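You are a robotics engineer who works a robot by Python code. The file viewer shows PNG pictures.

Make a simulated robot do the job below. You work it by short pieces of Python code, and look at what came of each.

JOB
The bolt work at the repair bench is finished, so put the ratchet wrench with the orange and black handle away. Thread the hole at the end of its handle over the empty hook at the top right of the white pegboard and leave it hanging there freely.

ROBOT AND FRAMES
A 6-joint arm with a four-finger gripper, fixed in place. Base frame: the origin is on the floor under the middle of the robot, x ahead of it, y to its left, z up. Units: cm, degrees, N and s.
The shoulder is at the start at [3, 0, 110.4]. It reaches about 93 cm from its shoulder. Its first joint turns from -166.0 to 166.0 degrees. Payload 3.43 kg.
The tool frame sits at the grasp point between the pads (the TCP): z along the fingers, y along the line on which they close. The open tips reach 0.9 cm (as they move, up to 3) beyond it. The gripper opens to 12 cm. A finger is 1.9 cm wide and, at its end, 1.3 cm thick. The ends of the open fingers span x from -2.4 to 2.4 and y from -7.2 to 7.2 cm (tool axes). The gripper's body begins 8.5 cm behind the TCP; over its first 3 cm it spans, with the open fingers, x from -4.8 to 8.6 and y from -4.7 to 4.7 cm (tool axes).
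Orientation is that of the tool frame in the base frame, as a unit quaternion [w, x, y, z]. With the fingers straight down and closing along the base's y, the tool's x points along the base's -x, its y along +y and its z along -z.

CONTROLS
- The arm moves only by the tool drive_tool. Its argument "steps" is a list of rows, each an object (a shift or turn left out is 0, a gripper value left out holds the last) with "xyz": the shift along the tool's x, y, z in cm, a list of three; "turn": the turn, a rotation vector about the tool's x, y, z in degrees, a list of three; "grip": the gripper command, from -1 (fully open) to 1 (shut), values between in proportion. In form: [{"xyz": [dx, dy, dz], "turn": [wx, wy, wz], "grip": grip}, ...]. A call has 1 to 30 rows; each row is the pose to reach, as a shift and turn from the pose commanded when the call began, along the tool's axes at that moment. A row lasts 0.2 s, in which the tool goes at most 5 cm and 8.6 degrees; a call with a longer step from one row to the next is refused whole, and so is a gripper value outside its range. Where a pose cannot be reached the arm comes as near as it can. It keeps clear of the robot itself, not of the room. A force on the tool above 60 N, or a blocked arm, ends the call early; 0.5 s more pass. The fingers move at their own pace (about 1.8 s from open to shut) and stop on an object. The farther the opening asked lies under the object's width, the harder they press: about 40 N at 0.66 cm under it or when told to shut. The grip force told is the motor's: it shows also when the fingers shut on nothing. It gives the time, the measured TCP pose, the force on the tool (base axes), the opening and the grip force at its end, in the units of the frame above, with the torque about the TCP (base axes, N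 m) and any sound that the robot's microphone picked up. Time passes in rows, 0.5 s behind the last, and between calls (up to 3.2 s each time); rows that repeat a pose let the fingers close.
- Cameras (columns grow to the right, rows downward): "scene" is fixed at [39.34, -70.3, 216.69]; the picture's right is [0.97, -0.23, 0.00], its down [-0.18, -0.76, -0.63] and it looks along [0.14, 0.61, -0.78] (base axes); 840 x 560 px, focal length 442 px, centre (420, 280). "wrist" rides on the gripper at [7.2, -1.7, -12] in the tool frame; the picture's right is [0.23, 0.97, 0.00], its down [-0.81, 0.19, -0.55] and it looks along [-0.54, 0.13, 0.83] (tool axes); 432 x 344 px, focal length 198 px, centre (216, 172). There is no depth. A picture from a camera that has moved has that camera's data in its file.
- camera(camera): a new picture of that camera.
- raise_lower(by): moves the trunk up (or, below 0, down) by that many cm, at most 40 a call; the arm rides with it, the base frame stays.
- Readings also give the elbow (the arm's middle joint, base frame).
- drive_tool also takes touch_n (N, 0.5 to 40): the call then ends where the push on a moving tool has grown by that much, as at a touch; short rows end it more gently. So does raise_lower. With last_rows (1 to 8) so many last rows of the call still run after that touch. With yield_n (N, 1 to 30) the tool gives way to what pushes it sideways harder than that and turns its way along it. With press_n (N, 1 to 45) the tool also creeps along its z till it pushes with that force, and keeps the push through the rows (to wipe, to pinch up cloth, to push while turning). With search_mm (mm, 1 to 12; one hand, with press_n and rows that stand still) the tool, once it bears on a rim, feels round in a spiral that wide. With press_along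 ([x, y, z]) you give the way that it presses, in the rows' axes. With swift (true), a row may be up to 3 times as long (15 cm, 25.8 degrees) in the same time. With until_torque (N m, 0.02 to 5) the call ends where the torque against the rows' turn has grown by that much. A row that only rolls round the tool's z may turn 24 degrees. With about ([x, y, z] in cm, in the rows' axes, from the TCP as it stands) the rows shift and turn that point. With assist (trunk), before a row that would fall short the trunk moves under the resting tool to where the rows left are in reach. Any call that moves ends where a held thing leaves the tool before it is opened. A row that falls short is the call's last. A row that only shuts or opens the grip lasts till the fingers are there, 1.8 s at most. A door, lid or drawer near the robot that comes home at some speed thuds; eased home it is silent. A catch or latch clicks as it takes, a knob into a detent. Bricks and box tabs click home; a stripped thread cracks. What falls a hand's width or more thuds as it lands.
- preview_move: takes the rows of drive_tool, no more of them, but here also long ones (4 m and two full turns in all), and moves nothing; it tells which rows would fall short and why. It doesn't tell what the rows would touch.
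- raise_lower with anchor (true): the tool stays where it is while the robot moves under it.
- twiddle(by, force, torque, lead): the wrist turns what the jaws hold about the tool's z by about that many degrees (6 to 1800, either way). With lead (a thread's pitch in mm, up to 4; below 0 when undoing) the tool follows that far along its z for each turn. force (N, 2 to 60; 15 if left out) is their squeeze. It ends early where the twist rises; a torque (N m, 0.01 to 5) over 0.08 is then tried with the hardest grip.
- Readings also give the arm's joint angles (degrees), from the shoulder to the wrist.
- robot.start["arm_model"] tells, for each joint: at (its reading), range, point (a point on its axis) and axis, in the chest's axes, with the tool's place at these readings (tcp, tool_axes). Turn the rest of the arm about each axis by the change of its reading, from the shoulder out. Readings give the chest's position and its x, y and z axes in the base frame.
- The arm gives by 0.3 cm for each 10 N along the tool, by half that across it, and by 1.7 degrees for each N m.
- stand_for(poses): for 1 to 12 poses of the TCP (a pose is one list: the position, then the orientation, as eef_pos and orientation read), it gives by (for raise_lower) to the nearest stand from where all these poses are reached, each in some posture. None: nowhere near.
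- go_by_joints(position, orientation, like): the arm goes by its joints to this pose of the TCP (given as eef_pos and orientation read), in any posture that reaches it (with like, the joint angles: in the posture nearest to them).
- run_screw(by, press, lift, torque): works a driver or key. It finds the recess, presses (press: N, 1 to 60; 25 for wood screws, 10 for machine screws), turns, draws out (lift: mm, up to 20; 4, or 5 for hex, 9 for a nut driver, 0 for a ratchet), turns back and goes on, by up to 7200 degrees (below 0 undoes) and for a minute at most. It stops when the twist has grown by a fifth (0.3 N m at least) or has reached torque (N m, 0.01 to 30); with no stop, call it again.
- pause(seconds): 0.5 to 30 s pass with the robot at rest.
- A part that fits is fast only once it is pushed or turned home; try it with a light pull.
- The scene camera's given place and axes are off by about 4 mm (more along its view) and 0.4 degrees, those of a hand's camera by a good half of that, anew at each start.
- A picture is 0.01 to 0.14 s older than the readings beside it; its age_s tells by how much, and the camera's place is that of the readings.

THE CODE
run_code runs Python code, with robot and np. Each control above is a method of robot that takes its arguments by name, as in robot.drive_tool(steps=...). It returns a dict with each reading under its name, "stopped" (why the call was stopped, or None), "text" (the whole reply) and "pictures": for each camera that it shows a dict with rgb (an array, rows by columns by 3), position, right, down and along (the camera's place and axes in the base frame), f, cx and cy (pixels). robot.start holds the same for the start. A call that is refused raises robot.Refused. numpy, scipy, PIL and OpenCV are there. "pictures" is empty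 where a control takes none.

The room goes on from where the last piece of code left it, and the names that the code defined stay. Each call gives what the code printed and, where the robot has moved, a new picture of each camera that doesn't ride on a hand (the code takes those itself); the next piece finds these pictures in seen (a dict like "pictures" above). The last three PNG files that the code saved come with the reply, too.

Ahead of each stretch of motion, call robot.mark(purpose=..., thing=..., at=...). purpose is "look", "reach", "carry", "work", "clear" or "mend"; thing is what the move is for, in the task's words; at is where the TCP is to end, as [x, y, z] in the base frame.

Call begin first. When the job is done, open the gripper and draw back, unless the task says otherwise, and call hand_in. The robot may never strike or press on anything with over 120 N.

Request:
begin()

```text
The code runs in /workdir/runs/start0.
time_s: 0.0
eef_pos: [24.06, -0.08, 112.23]
orientation: [0.203, 0.001, 0.979, -0.001]
wrist_force: [-0.3, -0.5, 0.7]
moment: [0.02, 0.0, 0.02]
width: 11.95
grip_force: 0.1
joint angles: [0.2, -43.2, 0.0, 146.0, -0.1, 53.8, 0.0]
elbow: [-18.31, 0.31, 138.5]
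trunk travel left (down, up): [-1.5, 42.5]
chest position: [0.08, -0.07, 110.35]
chest axes: [[1.0, 0.0, 0.0], [0.0, 1.0, 0.0], [0.0, 0.0, 1.0]]
at 0 s; pictures: scene
```

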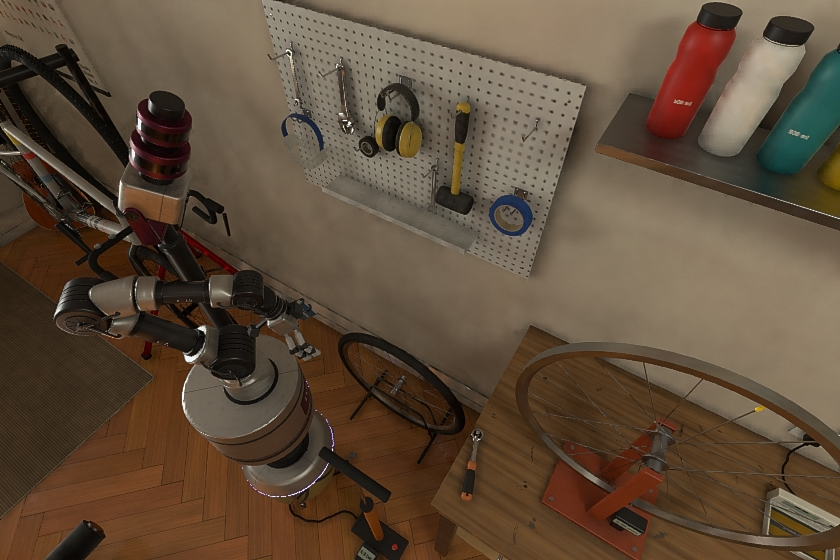

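```python
from PIL import Image
import json
s=robot.start
for k,v in s.items():
    if k!='pictures': print(k,v)
print(s['pictures'].keys())
sc=s['pictures']['scene']
print({k:v for k,v in sc.items() if k!='rgb'})
def crop(p,box,scale,name):
    im=Image.fromarray(np.asarray(p['rgb'] if isinstance(p,dict) else p).astype(np.uint8)).crop(box)
    im=im.resize((im.width*scale,im.height*scale),Image.BICUBIC); im.save(name)
crop(sc,(430,410,530,520),8,'a.png')
crop(sc,(480,80,600,250),6,'b.png')
w=robot.camera(camera='wrist')
print(w['text'])
wp=w['pictures']['wrist']
print({k:v for k,v in wp.items() if k!='rgb'})
crop(wp,(0,0,432,344),2,'c.png')
```

```text
stopped None
text time_s: 0.0
eef_pos: [24.06, -0.08, 112.23]
orientation: [0.203, 0.001, 0.979, -0.001]
wrist_force: [-0.3, -0.5, 0.7]
moment: [0.02, 0.0, 0.02]
width: 11.95
grip_force: 0.1
joint angles: [0.2, -43.2, 0.0, 146.0, -0.1, 53.8, 0.0]
elbow: [-18.31, 0.31, 138.5]
trunk travel left (down, up): [-1.5, 42.5]
chest position: [0.08, -0.07, 110.35]
chest axes: [[1.0, 0.0, 0.0], [0.0, 1.0, 0.0], [0.0, 0.0, 1.0]]
time_s 0.0
eef_pos [24.06, -0.08, 112.23]
orientation [0.203, 0.001, 0.979, -0.001]
wrist_force [-0.3, -0.5, 0.7]
moment [0.02, 0.0, 0.02]
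width 11.95
grip_force 0.1
joint angles [0.2, -43.2, 0.0, 146.0, -0.1, 53.8, 0.0]
elbow [-18.31, 0.31, 138.5]
trunk travel left (down, up) [-1.5, 42.5]
chest position [0.08, -0.07, 110.35]
chest axes [[1.0, 0.0, 0.0], [0.0, 1.0, 0.0], [0.0, 0.0, 1.0]]
arm_model {'at': [0.15, -43.21, 0.0, 145.99, -0.09, 53.84, 0.0], 'range': [[-164.0, 164.0], [-84.0, 118.0], [0.0, 0.0], [2.0, 147.0], [-164.0, 164.0], [-115.0, 115.0], [-172.0, 172.0]], 'point': [[3.0, 0.0, -16.37], [3.0, 0.0, 0.0], [-4.26, 0.02, 7.73], [-18.51, 0.06, 28.31], [-7.51, 0.03, 29.6], [14.14, -0.03, 24.69], [16.91, -0.05, 18.27]], 'axis': [[0.0, 0.0, -1.0], [0.0027, 1.0, 0.0], [0.0, 0.0, 0.0], [0.0027, 1.0, 0.0], [0.9752, -0.0026, -0.2213], [0.0023, 1.0, -0.0015], [0.3967, -0.0023, -0.9179]], 'slides': [False, False, False, False, False, False, False], 'tcp': [23.98, -0.09, 1.93], 'tool_axes': [[-0.9179, 0.0016, -0.3967], [0.0024, 1.0, -0.0015], [0.3967, -0.0023, -0.9179]]}
dict_keys(['scene', 'wrist'])
{'position': array([ 39.34, -70.3 , 216.69]), 'right': array([ 0.974 , -0.2267,  0.    ]), 'down': array([-0.1763, -0.7575, -0.6286]), 'along': array([ 0.1425,  0.6123, -0.7777]), 'f': 441.6, 'cx': 420.0, 'cy': 280.0, 'age_s': 0.071}
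taken
{'position': array([ 12.69,  -1.66, 120.46]), 'right': array([-0.209 ,  0.9734, -0.0936]), 'down': array([0.5246, 0.1924, 0.8294]), 'along': array([ 0.8253,  0.1242, -0.5509]), 'f': 197.6, 'cx': 216.0, 'cy': 172.0, 'age_s': 0.045}
at 0 s; pictures: a.png, b.png, c.png
```

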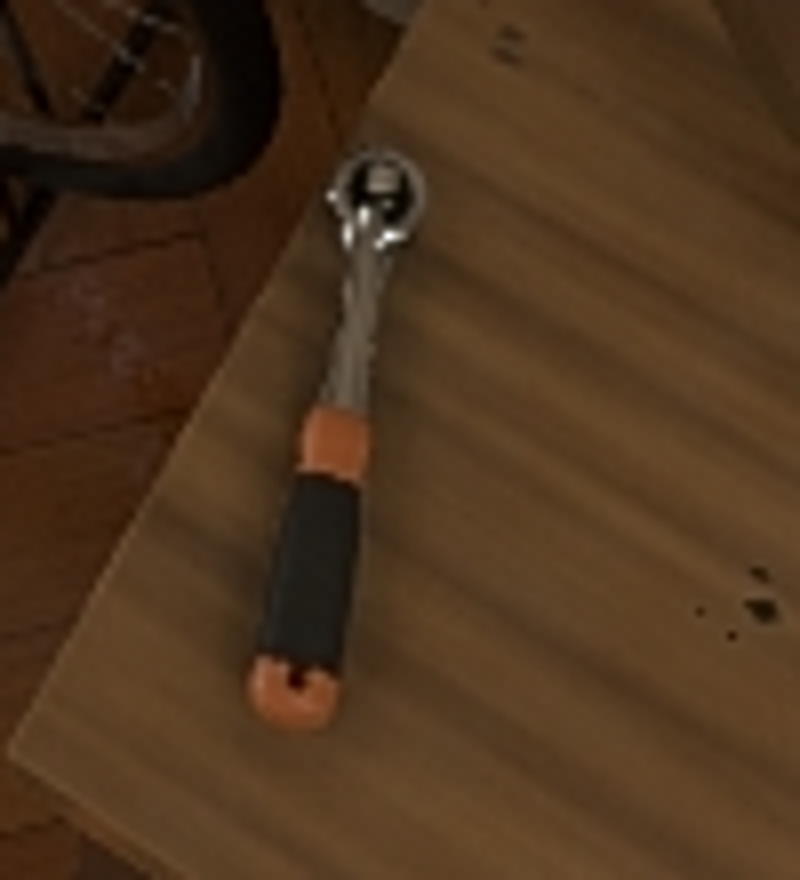

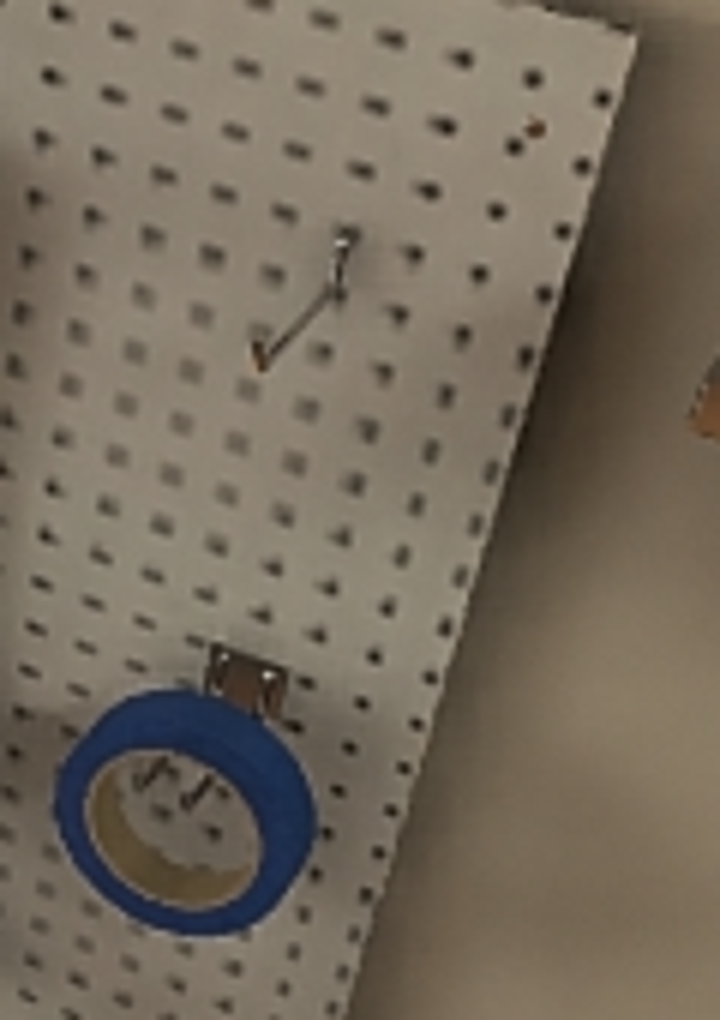

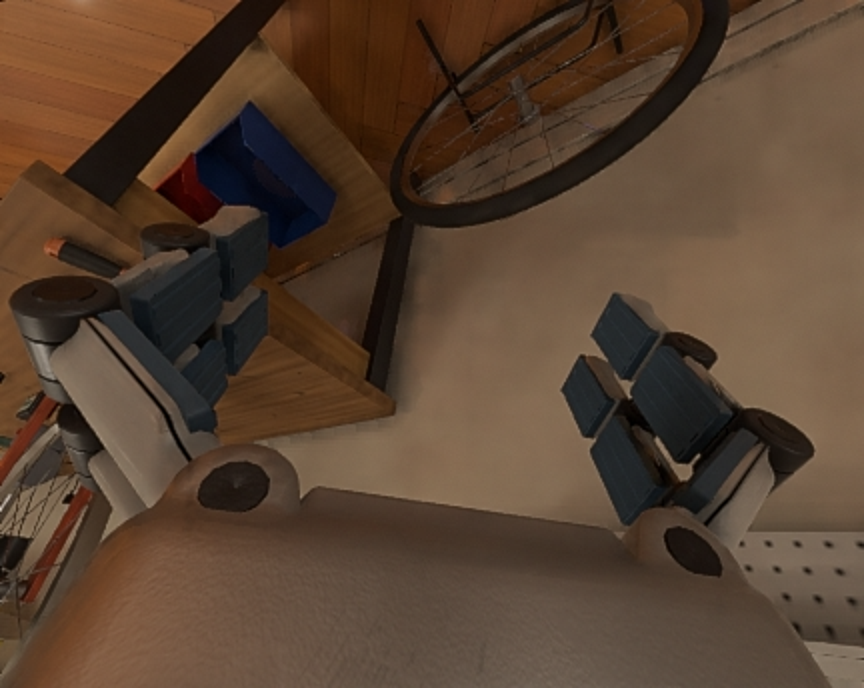

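```python
from scipy.spatial.transform import Rotation as Rot
np.set_printoptions(precision=3,suppress=True)
def ray(p,u,v):
    d=np.array(p['along'])+np.array(p['right'])*(u-p['cx'])/p['f']+np.array(p['down'])*(v-p['cy'])/p['f']
    return np.array(p['position'],float),d/np.linalg.norm(d)
def proj(p,X):
    d=np.asarray(X,float)-p['position']
    z=d@p['along']
    return np.stack([p['cx']+p['f']*(d@p['right'])/z,p['cy']+p['f']*(d@p['down'])/z],-1)
def tri(obs):
    A=np.zeros((3,3));b=np.zeros(3)
    for p,u,v in obs:
        o,d=ray(p,u,v);M=np.eye(3)-np.outer(d,d);A+=M;b+=M@o
    X=np.linalg.solve(A,b)
    return X,[proj(p,X)-[u,v] for p,u,v in obs]
def onplane(p,u,v,n,c):
    o,d=ray(p,u,v);n=np.array(n,float);return o+d*(c-o@n)/(d@n)
print('corner',tri([(sc,431,504),(wp,19,80.5)]))
print('corner back',tri([(sc,529.5,325),(wp,197,206.5)]))
print('handle end',tri([(sc,466.5,500),(wp,23.5,123)]))
crop(sc,(250,0,610,290),3,'a.png')
crop(wp,(352,250,432,344),8,'b.png')
crop(sc,(420,310,840,560),3,'c.png')
```

```text
corner (array([ 48.455, -43.37 ,  82.802]), [array([-0.955,  1.144]), array([1.73 , 1.664])])
corner back (array([96.457,  4.279, 85.112]), [array([0.03 , 0.668]), array([0.383, 0.377])])
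handle end (array([ 57.905, -45.322,  87.101]), [array([-0.304,  0.448]), array([0.569, 0.46 ])])
at 0 s; pictures: a.png, b.png, c.png
```

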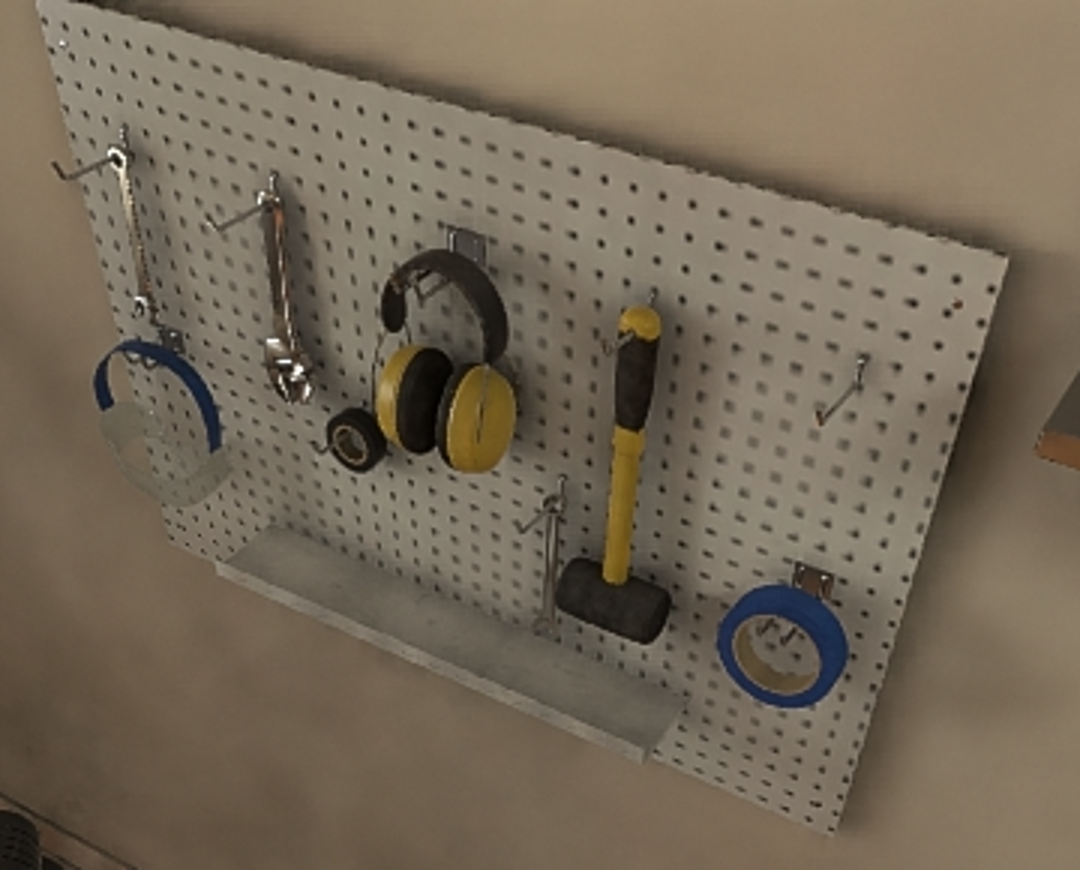

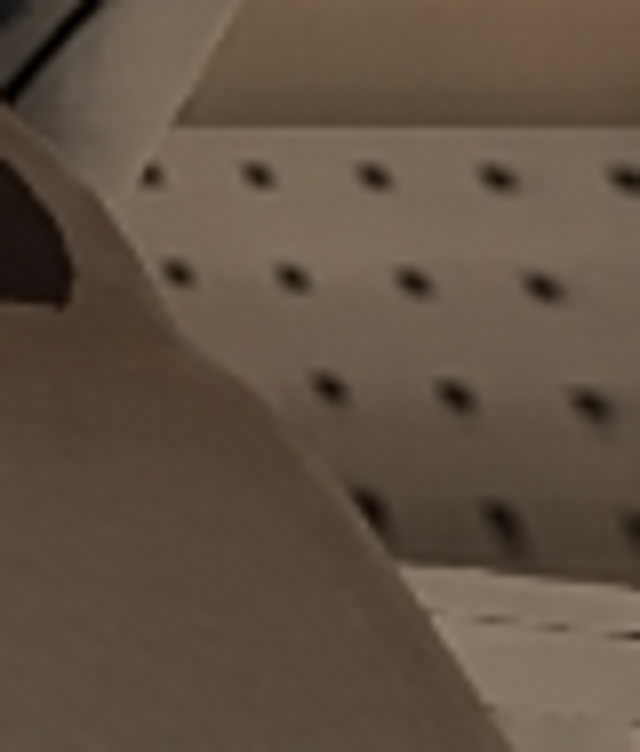

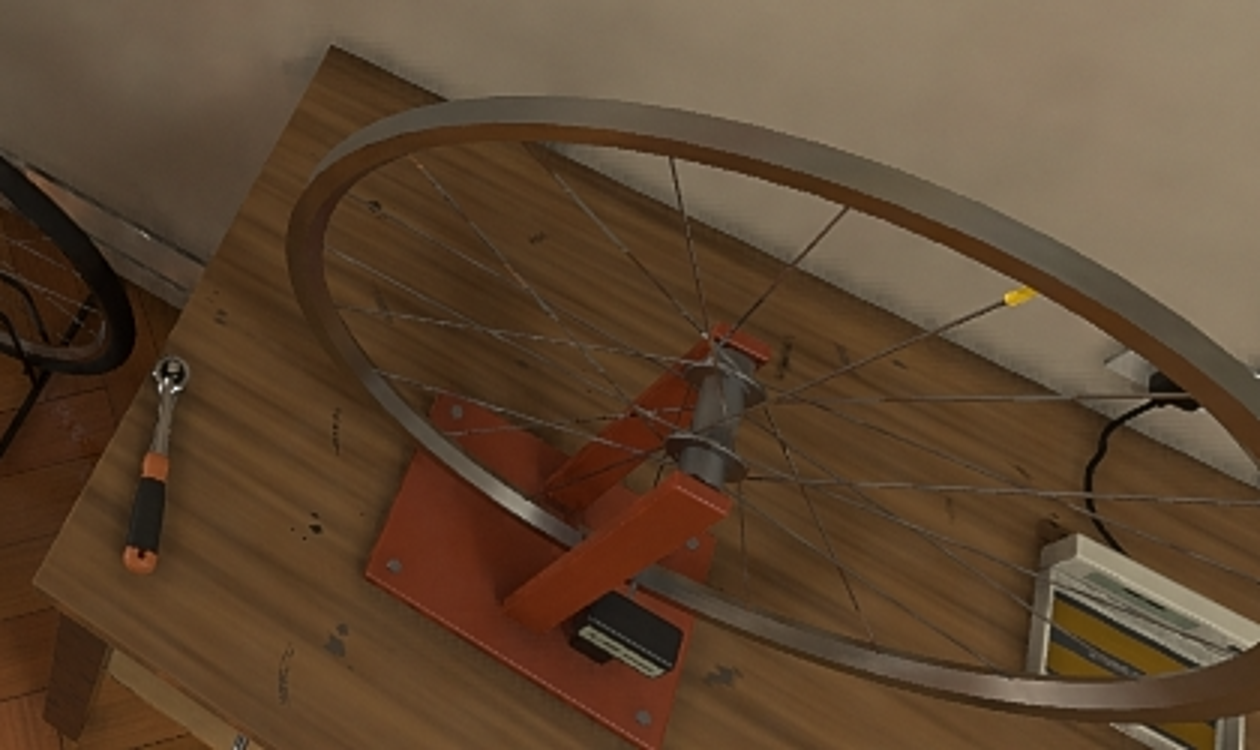

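```python
import cv2
from scipy.optimize import least_squares
from scipy import ndimage as ndi
# horizontal directions
for nm,a,b in [('top',(586.3,85.3),(290,3)),('bottom',(528,278.5),(306,180.5)),('table side',(431,504),(530,325)),('table back',(530,325),(840,477))]:
    A=onplane(sc,*a,[0,0,1],85);B=onplane(sc,*b,[0,0,1],85)
    print(nm,A,B,np.degrees(np.arctan2(*(B-A)[[1,0]])))
# bottom edge: plane from wrist
o,d1=ray(wp,352+180/8,250+127/8);_,d2=ray(wp,432,250+128/8)
n=np.cross(d1,d2);n/=np.linalg.norm(n)
for uv in [(528,278.5),(472,253.8),(306,180.5)]:
    print(onplane(sc,*uv,n,n@o))
for nm,uv in [('hole',(430+297/8,410+680/8)),('end',(430+291/8,410+730/8)),('head',(430+380/8,410+195/8)),('collar',(430+337/8,410+407/8))]:
    print(nm,onplane(sc,*uv,[0,0,1],86.5))
g=cv2.cvtColor(sc['rgb'].astype(np.uint8),cv2.COLOR_RGB2GRAY).astype(float)
dog=ndi.gaussian_filter(g,3)-ndi.gaussian_filter(g,0.9)
mx=(dog==ndi.maximum_filter(dog,5))&(dog>8)
mask=np.zeros(g.shape,np.uint8);cv2.fillPoly(mask,[np.array([(585,87),(527,276),(307,180),(263,2),(280,2)])],1)
pts=[]
for v,u in zip(*np.nonzero(mx&(mask>0))):
    if v<3: continue
    W=np.clip(dog[v-2:v+3,u-2:u+3],0,None)**2
    yy,xx=np.mgrid[-2:3,-2:3]
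    pts.append((u+.5+(W*xx).sum()/W.sum(),v+.5+(W*yy).sum()/W.sum()))
pts=np.array(pts);print(len(pts))
```

```text
top [193.78  156.196  85.   ] [ 27.784 326.139  85.   ] 134.32674281661554
bottom [104.085  24.691  85.   ] [ 25.009 103.923  85.   ] 134.94331902129667
table side [ 48.627 -43.589  85.   ] [96.78   4.582 85.   ] 45.01103675824085
table back [96.78   4.582 85.   ] [162.578 -62.986  85.   ] -45.760317245628684
[ 91.964   6.908 109.654]
[ 78.018  20.819 109.695]
[ 27.712  71.061 109.839]
hole [ 58.633 -43.955  86.5  ]
end [ 57.982 -45.401  86.5  ]
head [ 66.449 -28.797  86.5  ]
collar [ 62.639 -35.679  86.5  ]
748
at 0 s; pictures: none, as the robot has not moved
```

```python
N=np.array([1,1,0])/2**.5; T=np.array([1,-1,0])/2**.5; Z=np.array([0,0,1.])
def W(X): X=np.asarray(X,float); return np.stack([X@N,X@T,X@Z],-1)   # wall coords: n (toward wall), t (right), z
def B(n,t,z): return n*N+t*T+z*Z
P=W(np.array([onplane(sc,u,v,N,69.9) for u,v in pts]))
for ax in (1,2):
    ps=np.linspace(2.3,2.8,1001);sco=[abs(np.exp(2j*np.pi*P[:,ax]/p).mean()) for p in ps]
    p=ps[np.argmax(sco)];print(ax,p,max(sco),np.angle(np.exp(2j*np.pi*P[:,ax]/p).mean())/2/np.pi*p)
for nm,uv in [('TR',(586.3,85.3)),('BR',(528,278.5)),('BL',(306,180.5)),('hook top',(480+347/6,80+236/6)),('hook low',(480+338/6,80+293/6)),('tape plate top',(480+248/6,80+652/6))]:
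    print(nm,W(onplane(sc,*uv,N,69.9)))
t0=W(onplane(sc,480+338/6,80+293/6,N,69.9))[1]
for nm,uv in [('root',(480+334/6,80+289/6)),('bend',(480+262/6,80+368/6)),('tip',(480+256/6,80+345/6))]:
    print(nm,W(onplane(sc,*uv,T,t0)))
crop(sc,(510,108,550,150),22,'a.png')
crop(sc,(230,250,340,380),7,'b.png')
```

```text
1 2.5585 0.7849617343699233 0.8023604135830448
2 2.5595 0.7888697129769809 0.48527651975966196
TR [ 69.9    60.164 171.813]
BR [ 69.9    60.147 109.669]
BL [ 69.9   -30.719 109.773]
hook top [ 69.9    51.927 161.613]
hook low [ 69.9    52.08  159.251]
tape plate top [ 69.9   51.74 141.58]
root [ 69.225  52.08  159.783]
bend [ 62.154  52.08  160.312]
tip [ 60.86   52.08  161.989]
at 0 s; pictures: a.png, b.png
```

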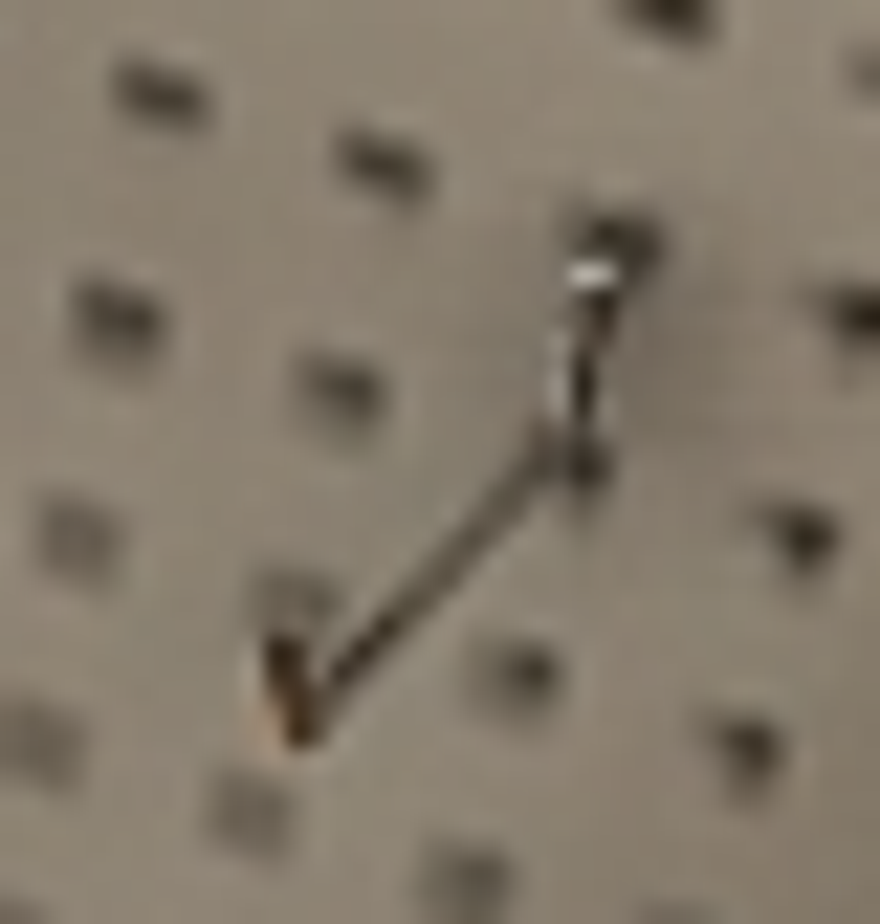

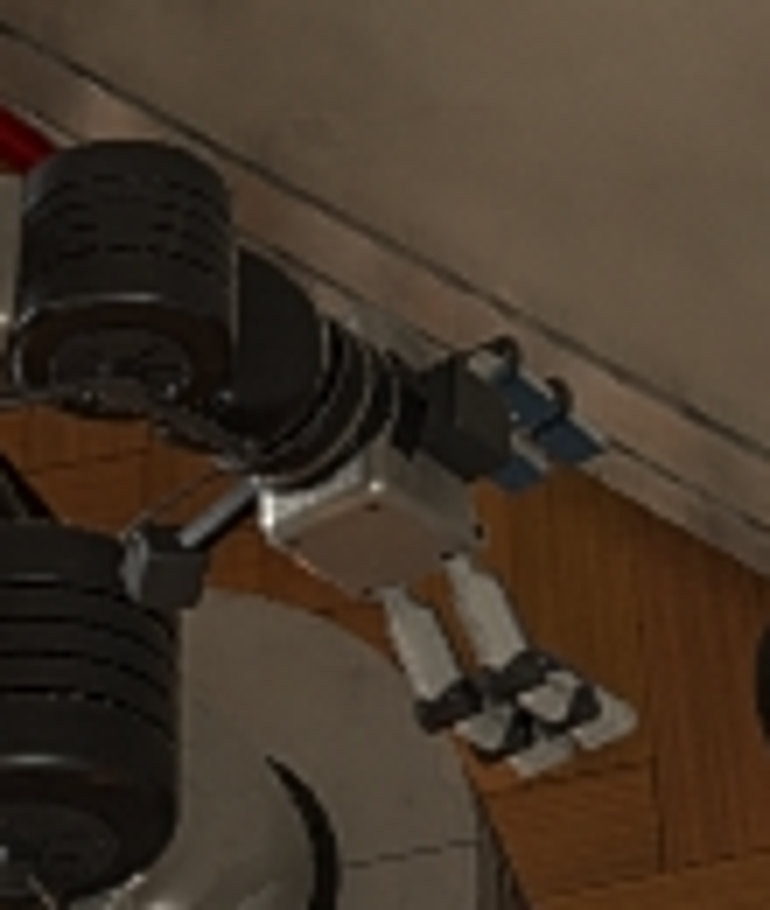

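```python
am=s['arm_model']
def fk(q,chest=(0.08,-0.07,110.35),allp=False):
    R=np.eye(3);t=np.zeros(3);ps=[]
    for i in range(7):
        a=np.array(am['axis'][i]);p=np.array(am['point'][i])
        ps.append(R@p+t+chest)
        if np.linalg.norm(a)<.5: continue
        Ri=Rot.from_rotvec(a/np.linalg.norm(a)*np.radians(q[i]-am['at'][i])).as_matrix()
        t=t+R@(p-Ri@p);R=R@Ri
    out=(R@np.array(am['tcp'])+t+chest,R@np.array(am['tool_axes']).T)
    return out+(np.array(ps),) if allp else out
idx=[0,1,3,4,5,6]
rng=np.array(am['range'])[idx]
def ik(p,R,q0,chest=(0.08,-0.07,110.35)):
    def full(x): q=np.zeros(7);q[idx]=x;return q
    def res(x):
        pp,RR=fk(full(x),chest);return np.r_[pp-p,20*Rot.from_matrix(RR@R.T).as_rotvec()]
    r=least_squares(res,np.clip(np.array(q0,float)[idx],rng[:,0]+.01,rng[:,1]-.01),bounds=(rng[:,0],rng[:,1]))
    return full(r.x),np.linalg.norm(r.fun)
def q2R(q): return Rot.from_quat([q[1],q[2],q[3],q[0]]).as_matrix()
def R2q(R): q=Rot.from_matrix(R).as_quat();return [float(q[3]),float(q[0]),float(q[1]),float(q[2])]
def rot(axis,deg): a=np.array(axis,float);return Rot.from_rotvec(a/np.linalg.norm(a)*np.radians(deg)).as_matrix()
def frame(x,z):
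    z=np.array(z,float);z/=np.linalg.norm(z);x=np.array(x,float);x=x-z*(x@z);x/=np.linalg.norm(x);return np.c_[x,np.cross(z,x),z]
hole0=np.array([58.6,-44.0,86.5]);ax0=np.array([-.457,-.889,0])
for lean in (0,3,5,7,9,12):
    Rg=frame(ax0,[0,0,-1])@rot([1,0,0],lean)
    pg=hole0-4.7*ax0; pg[2]=86.1; pg=pg-2.1*Rg[:,2]
    print(lean,Rg[:,2],pg,ik(pg,Rg,[35,60,0,60,0,60,-98]),robot.stand_for(poses=[list(map(float,pg))+R2q(Rg)])['text'])
for pitch,n_,z_ in ((45,59,164),(30,60.5,162),(5,62,160.7),(5,66,160.3)):
    Rh=frame(Z,N*np.cos(np.radians(pitch))-Z*np.sin(np.radians(pitch)))
    ph=B(n_,52.2,z_)-Rh@np.array([4.7,0,2.1])
    for up in (30,36,42):
      print(pitch,up,ph,[ik(ph,Rh,q0,(0.08,-0.07,110.35+up)) for q0 in ([10,40,0,60,80,60,100],[10,40,0,60,-100,-60,-80])])
    print(robot.stand_for(poses=[list(map(float,ph))+R2q(Rh)])['text'])
print('plate',[W(onplane(sc,*uv,Z,85.5)) for uv in [(543,502),(566,441),(638,559)]])
nw=W(onplane(sc,555,470,Z,85.5))[0]
print('wheel',[W(onplane(sc,*uv,N,nw)) for uv in [(517,395),(530,362),(600,343),(660,445),(600,485)]])
print('wrench',W(hole0),W([66.4,-28.8,86.5]))
print('shelf',W(onplane(sc,630,94,N,71)))
zs=W(onplane(sc,630,94,N,71))[2];print(W(onplane(sc,597,143,Z,zs)))
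```

```text
0 [ 0.  0. -1.] [ 60.748 -39.822  88.2  ] (array([ 34.577,  81.84 ,   0.   ,  12.436,  -0.001,  83.349, -97.377]), np.float64(1.0629255506170248)) by: None
3 [ 0.047 -0.024 -0.999] [ 60.65  -39.771  88.197] (array([ 34.728,  81.844,   0.   ,  12.435,   0.395,  82.326, -97.568]), np.float64(0.18629553843719152)) by: None
5 [ 0.078 -0.04  -0.996] [ 60.585 -39.738  88.192] (array([ 34.832,  74.368,   0.   ,  28.054,   0.693,  72.618, -97.811]), np.float64(1.3574358337045577e-13)) by: None
7 [ 0.108 -0.056 -0.993] [ 60.52  -39.705  88.184] (array([ 34.938,  70.137,   0.   ,  36.988,   1.028,  65.936, -98.102]), np.float64(6.010567819678965e-11)) by: None
9 [ 0.139 -0.072 -0.988] [ 60.456 -39.672  88.174] (array([ 35.047,  67.124,   0.   ,  43.454,   1.404,  60.507, -98.444]), np.float64(4.369911460602594e-10)) by: None
12 [ 0.185 -0.095 -0.978] [ 60.36  -39.622  88.154] (array([ 35.215,  63.615,   0.   ,  51.177,   2.068,  53.334, -99.079]), np.float64(1.758715029577446e-14)) by: 0.0
45 30 [ 75.23    1.408 162.162] [(array([ 10.341,  51.084,   0.   ,  12.429,  35.974,  81.89 , 132.484]), np.float64(2.496476036066467)), (array([  10.354,   51.084,    0.   ,   12.433, -144.02 ,  -81.908,
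        -47.531]), np.float64(2.491002636745224))]
45 36 [ 75.23    1.408 162.162] [(array([ 10.336,  55.258,   0.   ,  12.429,  35.869,  82.797, 130.072]), np.float64(0.562970318520138)), (array([  10.349,   55.258,    0.   ,   12.433, -144.127,  -82.815,
        -49.943]), np.float64(0.5574972674465679))]
45 42 [ 75.23    1.408 162.162] [(array([ 10.344,  47.185,   0.   ,  38.671,  38.384,  69.512, 118.85 ]), np.float64(2.979007278906998e-14)), (array([  10.355,   47.154,    0.   ,   38.74 , -141.604,  -69.491,
        -61.186]), np.float64(3.30662701993585e-14))]
by: None
30 30 [ 76.743   2.921 158.98 ] [(array([ 11.767,  46.759,   0.   ,  32.854,  51.445,  67.867, 117.346]), np.float64(1.2367891669319373e-11)), (array([  11.776,   46.719,    0.   ,   32.947, -128.534,  -67.844,
        -62.708]), np.float64(4.5306327954454094e-11))]
30 36 [ 76.743   2.921 158.98 ] [(array([ 11.768,  43.287,   0.   ,  49.951,  56.893,  59.858, 105.046]), np.float64(6.113416038262129e-14)), (array([  11.775,   43.265,    0.   ,   50.007, -123.089,  -59.849,
        -74.994]), np.float64(2.897355990118159e-14))]
30 42 [ 76.743   2.921 158.98 ] [(array([11.768, 43.75 ,  0.   , 59.591, 62.508, 54.746, 94.68 ]), np.float64(1.3882261838218808e-11)), (array([  11.775,   43.733,    0.   ,   59.638, -117.472,  -54.74 ,
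        -85.359]), np.float64(1.5319458204659853e-13))]
by: 40.0
5 30 [ 78.983   5.161 156.201] [(array([11.823, 43.971,  0.   , 60.97 , 93.867, 56.689, 75.382]), np.float64(6.096906480754548e-14)), (array([  11.823,   43.953,    0.   ,   61.022,  -86.111,  -56.694,
       -104.661]), np.float64(5.124677665896728e-13))]
5 36 [ 78.983   5.161 156.201] [(array([11.823, 46.691,  0.   , 66.632, 99.25 , 57.65 , 65.47 ]), np.float64(4.204829441464514e-12)), (array([  11.822,   46.674,    0.   ,   66.679,  -80.73 ,  -57.657,
       -114.569]), np.float64(5.829109917954241e-14))]
5 42 [ 78.983   5.161 156.201] [(array([ 11.824,  50.793,   0.   ,  69.841, 103.669,  59.106,  57.053]), np.float64(4.0828596190146214e-14)), (array([  11.822,   50.776,    0.   ,   69.888,  -76.313,  -59.115,
       -122.984]), np.float64(3.2384577669607224e-14))]
by: 40.0
5 30 [ 81.811   7.989 155.801] [(array([ 8.726, 49.342,  0.   , 51.651, 91.916, 53.474, 80.003]), np.float64(1.18849210730672e-14)), (array([   8.726,   49.321,    0.   ,   51.71 ,  -88.056,  -53.478,
       -100.046]), np.float64(2.2680386409761093e-11))]
5 36 [ 81.811   7.989 155.801] [(array([ 8.727, 51.547,  0.   , 58.034, 98.179, 54.233, 69.405]), np.float64(4.471941800897186e-14)), (array([   8.726,   51.529,    0.   ,   58.087,  -81.796,  -54.239,
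       -110.64 ]), np.float64(1.8541007902575562e-14))]
5 42 [ 81.811   7.989 155.801] [(array([  8.727,  55.341,   0.   ,  61.485, 103.188,  55.579,  60.702]), np.float64(1.9378108458606933e-14)), (array([   8.725,   55.323,    0.   ,   61.535,  -76.789,  -55.588,
       -119.34 ]), np.float64(4.994533744189229e-14))]
by: 40.0
plate [array([19.966, 90.828, 85.5  ]), array([39.046, 90.34 , 85.5  ]), array([ 20.252, 116.228,  85.5  ])]
wheel [array([ 29.571,  73.361, 115.302]), array([ 29.571,  73.317, 131.88 ]), array([ 29.571,  83.224, 148.531]), array([ 29.571, 102.872, 125.937]), array([ 29.571, 101.324,  92.33 ])]
wrench [10.324 72.549 86.5  ] [26.587 67.317 86.5  ]
shelf [ 71.     68.654 171.871]
[ 51.208  68.344 171.871]
at 0 s; pictures: scene
```

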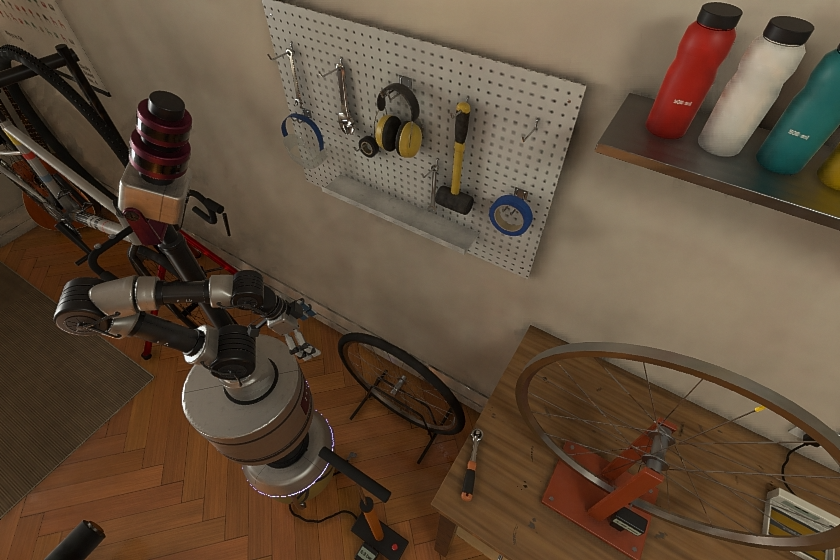

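```python
last=s
def cur(): return np.array(last['eef_pos'],float),q2R(last['orientation'])
def rows_from(poses,grips=None,base=None):
    p0,R0=base if base is not None else cur()
    out=[]
    for i,(p,R) in enumerate(poses):
        r={'xyz':[float(x) for x in R0.T@(p-p0)],'turn':[float(x) for x in np.degrees(Rot.from_matrix(R0.T@R).as_rotvec())]}
        if grips is not None: r['grip']=float(grips[i] if hasattr(grips,'__len__') else grips)
        out.append(r)
    return out
def ease(n): return (1-np.cos(np.pi*np.arange(1,n+1)/n))/2
def line(p1,R1,n,base=None,sv=None):
    p0,R0=base if base is not None else cur()
    w=Rot.from_matrix(R0.T@R1).as_rotvec()
    return [(p0+(p1-p0)*a,R0@Rot.from_rotvec(w*a).as_matrix()) for a in (ease(n) if sv is None else sv)]
def drive(rows,**kw):
    global last
    last=robot.drive_tool(steps=rows,**kw);print(last['text']);return last
def shot(cam='wrist'):
    return robot.camera(camera=cam)['pictures'][cam]
def avgshot(cam='wrist',n=6):
    ps=[shot(cam) for _ in range(n)];p=dict(ps[-1]);p['rgb']=np.mean([x['rgb'].astype(float) for x in ps],0);return p
Rg=frame(ax0,[0,0,-1])@rot([1,0,0],7)
pg=hole0-4.7*ax0; pg[2]=86.1; pg=pg-2.1*Rg[:,2]
pre=pg-10*Rg[:,2]
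path=line(pre,Rg,19)
rows=rows_from(path,grips=[-1]*6+[0]*13)
print(robot.preview_move(steps=rows+rows_from([(pg,Rg)]))['text'])
q=last['joint angles']
for p,R in path[::3]:
    q,e=ik(p,R,q);print(p,q,round(e,2))
```

```text
would fall short: row 6, 7, 8, 9, 10, 11, 12, 13, 14, 15, 16, 17, 18, 19, 20 (row 6: the arm would meet the robot's body; short by 3.7 cm and 4.0 degrees; another posture of the arm reaches the last pose; with assist the robot looks for a place from which the rows are in reach)
[ 24.301  -0.346 112.134] [  1.176 -42.583   0.    146.012   0.469  53.256  -1.709] 0.0
[ 27.79   -4.199 110.741] [ 15.528 -31.915   0.    143.414   8.226  48.037 -26.591] 0.0
[ 34.643 -11.767 108.006] [ 26.946 -10.558   0.    132.655  13.272  42.892 -54.497] 0.0
[ 43.209 -21.227 104.587] [ 32.008  12.687   0.    111.63   10.964  44.888 -73.303] 0.0
[ 51.423 -30.298 101.308] [ 34.053  33.757   0.     84.009   5.806  53.874 -85.873] 0.0
[ 57.305 -36.793  98.961] [ 34.862  51.673   0.     54.997   2.182  66.101 -94.684] 0.0
[ 59.436 -39.148  98.11 ] [ 35.082  61.197   0.     37.731   0.994  74.134 -98.096] 0.0
at 0 s; pictures: scene
```

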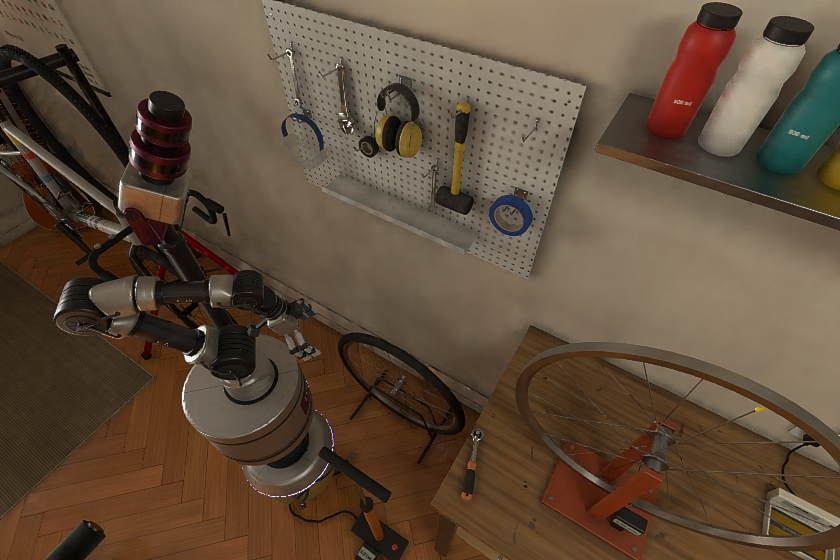

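```python
def bez(ctrl,a):
    c=[np.array(x,float) for x in ctrl]
    while len(c)>1: c=[c[i]*(1-a)+c[i+1]*a for i in range(len(c)-1)]
    return c[0]
def curve(ctrl,R1,n,base=None,sv=None):
    p0,R0=base if base is not None else cur()
    w=Rot.from_matrix(R0.T@R1).as_rotvec()
    return [(bez([p0]+list(ctrl),a),R0@Rot.from_rotvec(w*a).as_matrix()) for a in (ease(n) if sv is None else sv)]
def stepmax(path,base=None):
    pp=[base if base is not None else cur()]+list(path)
    return max(np.linalg.norm(a[0]-b[0]) for a,b in zip(pp,pp[1:])),max(np.degrees(Rot.from_matrix(a[1].T@b[1]).magnitude()) for a,b in zip(pp,pp[1:]))
for c in ([42,-5,108],[46,0,108]):
    path=curve([c,pre],Rg,21)
    rows=rows_from(path,grips=[-1]*8+[0]*13)
    print(stepmax(path),robot.preview_move(steps=rows+rows_from([(pg,Rg)]))['text'])
```

```text
(np.float64(4.379650934553825), np.float64(4.907636617513721)) every row is in reach
(np.float64(4.476141426537263), np.float64(4.907636617513721)) every row is in reach
at 0 s; pictures: scene
```

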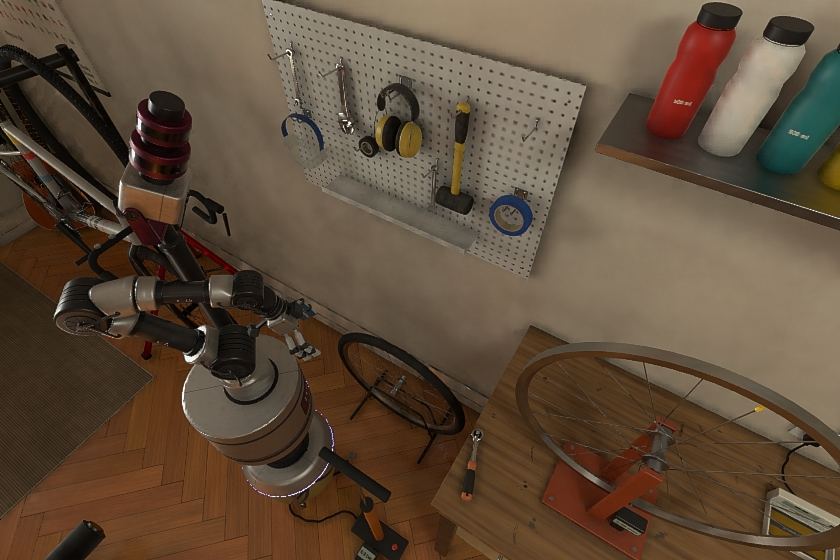

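```python
sc0=avgshot('scene',4); wp0=avgshot('wrist',3)
path=curve([[43,-4,108],pre],Rg,21)
rows=rows_from(path,grips=[-1]*8+[0]*13)
robot.mark(purpose='reach',thing='ratchet wrench with the orange and black handle',at=[float(x) for x in pg])
drive(rows)
w1=avgshot('wrist',4);pose1=cur()
crop(w1,(0,0,432,344),3,'a.png')
```

```text
time_s: 4.6
eef_pos: [59.26, -39.14, 98.08]
orientation: [0.031, -0.522, 0.851, -0.052]
wrist_force: [-0.2, 1.3, 0.4]
moment: [-0.02, 0.0, -0.02]
width: 6.02
grip_force: 0.0
joint angles: [35.2, 61.2, 0.0, 37.6, 1.0, 74.3, -98.3]
elbow: [29.86, -19.2, 123.83]
joints allow a turn about the tool's z of: [270.0, -70.0]
trunk travel left (down, up): [-1.5, 42.5]
chest position: [0.09, -0.06, 110.35]
chest axes: [[1.0, 0.0, -0.0001], [0.0, 1.0, -0.0001], [0.0001, 0.0001, 1.0]]
at 5 s; pictures: scene, a.png
```

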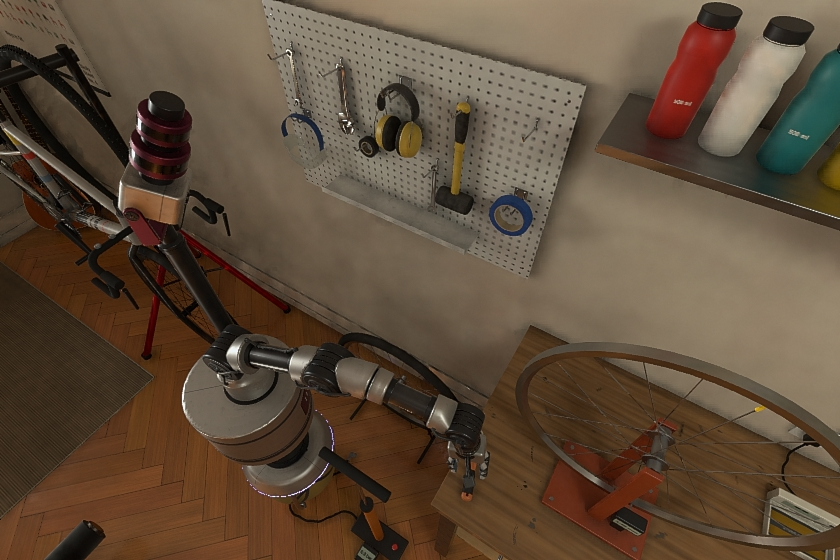

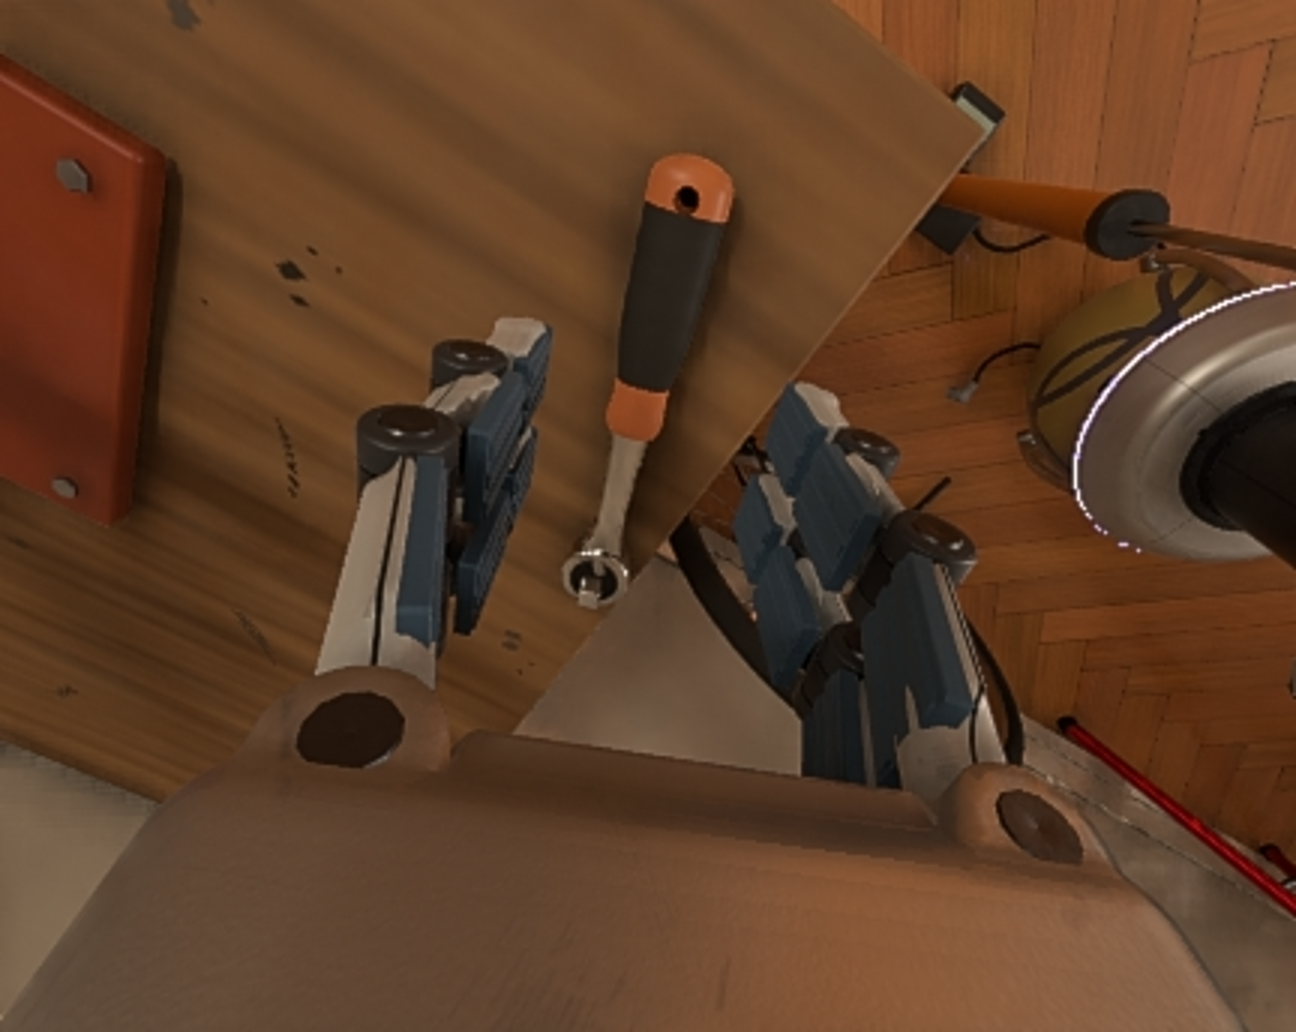

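```python
print('corner',tri([(w1,986/3,129/3),(wp,19,80.3)]),tri([(w1,986/3,129/3),(sc,431,504)]))
print('spot',tri([(w1,290/3,270/3),(sc,430+762/8,410+609/8)]))
print('spot2',tri([(w1,511/3,640/3),(sc,430+509/8,410+44/8)]))
print('bolt',tri([(w1,73/3,175/3),(sc,420+394/3,310+566/3)]))
print('bolt2',tri([(w1,64/3,488/3),(sc,420+457/3,310+412/3)]))
print('stud',tri([(w1,588/3,600/3),(sc,430+383/8,410+180/8)]))
print('end',tri([(w1,692/3,154/3),(wp,23,123)]))
def toolcam(p,pose):
    P,R=pose;o=dict(p);o['position']=R.T@(p['position']-P)
    for k in('right','down','along'):o[k]=R.T@p[k]
    return o
t1=toolcam(w1,pose1);print({k:v for k,v in t1.items() if k!='rgb'})
print('tips',onplane(t1,786/3,386/3,[0,1,0],3.01),onplane(t1,767/3,440/3,[0,1,0],3.01),onplane(t1,750/3,480/3,[0,1,0],3.01),onplane(t1,734/3,525/3,[0,1,0],3.01),onplane(t1,551/3,328/3,[1,0,0],2.4))
for nm,uv,z in [('hole',(686,199),87.2),('L',(645,197),86.2),('R',(733,205),86.2),('end',(692,154),86.2),('blackend',(642,386),87),('collar',(632,440),86.8),('head',(595,577),86.8),('midL',(626,290),86.2),('midR',(704,305),86.2)]:
    print(nm,onplane(w1,uv[0]/3,uv[1]/3,Z,z))
crop(w1,(180,40,280,210),7,'a.png')
crop(w1,(208,46,252,86),22,'b.png')
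crop(wp0,(0,70,90,150),11,'c.png')
```

```text
corner (array([ 47.558, -43.655,  83.034]), [array([-3.531,  4.373]), array([-2.762, -1.462])]) (array([ 48.519, -44.125,  87.074]), [array([0.454, 1.227]), array([0.237, 0.395])])
spot (array([ 75.043, -45.427,  85.583]), [array([0.029, 1.576]), array([-0.028,  0.728])])
spot2 (array([ 73.267, -23.868,  85.112]), [array([-0.47 , -0.218]), array([-0.286, -0.16 ])])
bolt (array([ 80.145, -50.314,  87.583]), [array([0.058, 1.518]), array([-0.062,  0.619])])
bolt2 (array([ 91.708, -38.895,  87.461]), [array([0.09 , 0.114]), array([0.039, 0.054])])
stud (array([ 66.166, -28.888,  88.557]), [array([-0.968, -0.252]), array([-0.494, -0.15 ])])
end (array([ 57.708, -45.624,  87.083]), [array([-0.822,  1.419]), array([-0.652, -0.42 ])])
{'position': array([  7.154,  -1.774, -12.023]), 'right': array([0.229, 0.973, 0.001]), 'down': array([-0.81 ,  0.192, -0.554]), 'along': array([-0.54 ,  0.126,  0.832]), 'f': 197.6, 'cx': 216.0, 'cy': 172.0, 'age_s': 0.02}
tips [2.403 3.01  2.674] [0.876 3.01  2.54 ] [-0.497  3.01   2.679] [-2.028  3.01   2.571] [ 2.4   -3.169  2.946]
hole [ 58.057 -44.479  87.2  ]
L [ 59.561 -44.827  86.2  ]
R [ 56.536 -43.862  86.2  ]
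end [ 57.654 -45.73   86.2  ]
blackend [ 61.197 -38.242  87.   ]
collar [ 62.257 -35.893  86.8  ]
head [ 66.024 -28.87   86.8  ]
midL [ 61.05  -41.884  86.2  ]
midR [ 58.187 -40.693  86.2  ]
at 5 s; pictures: a.png, b.png, c.png
```

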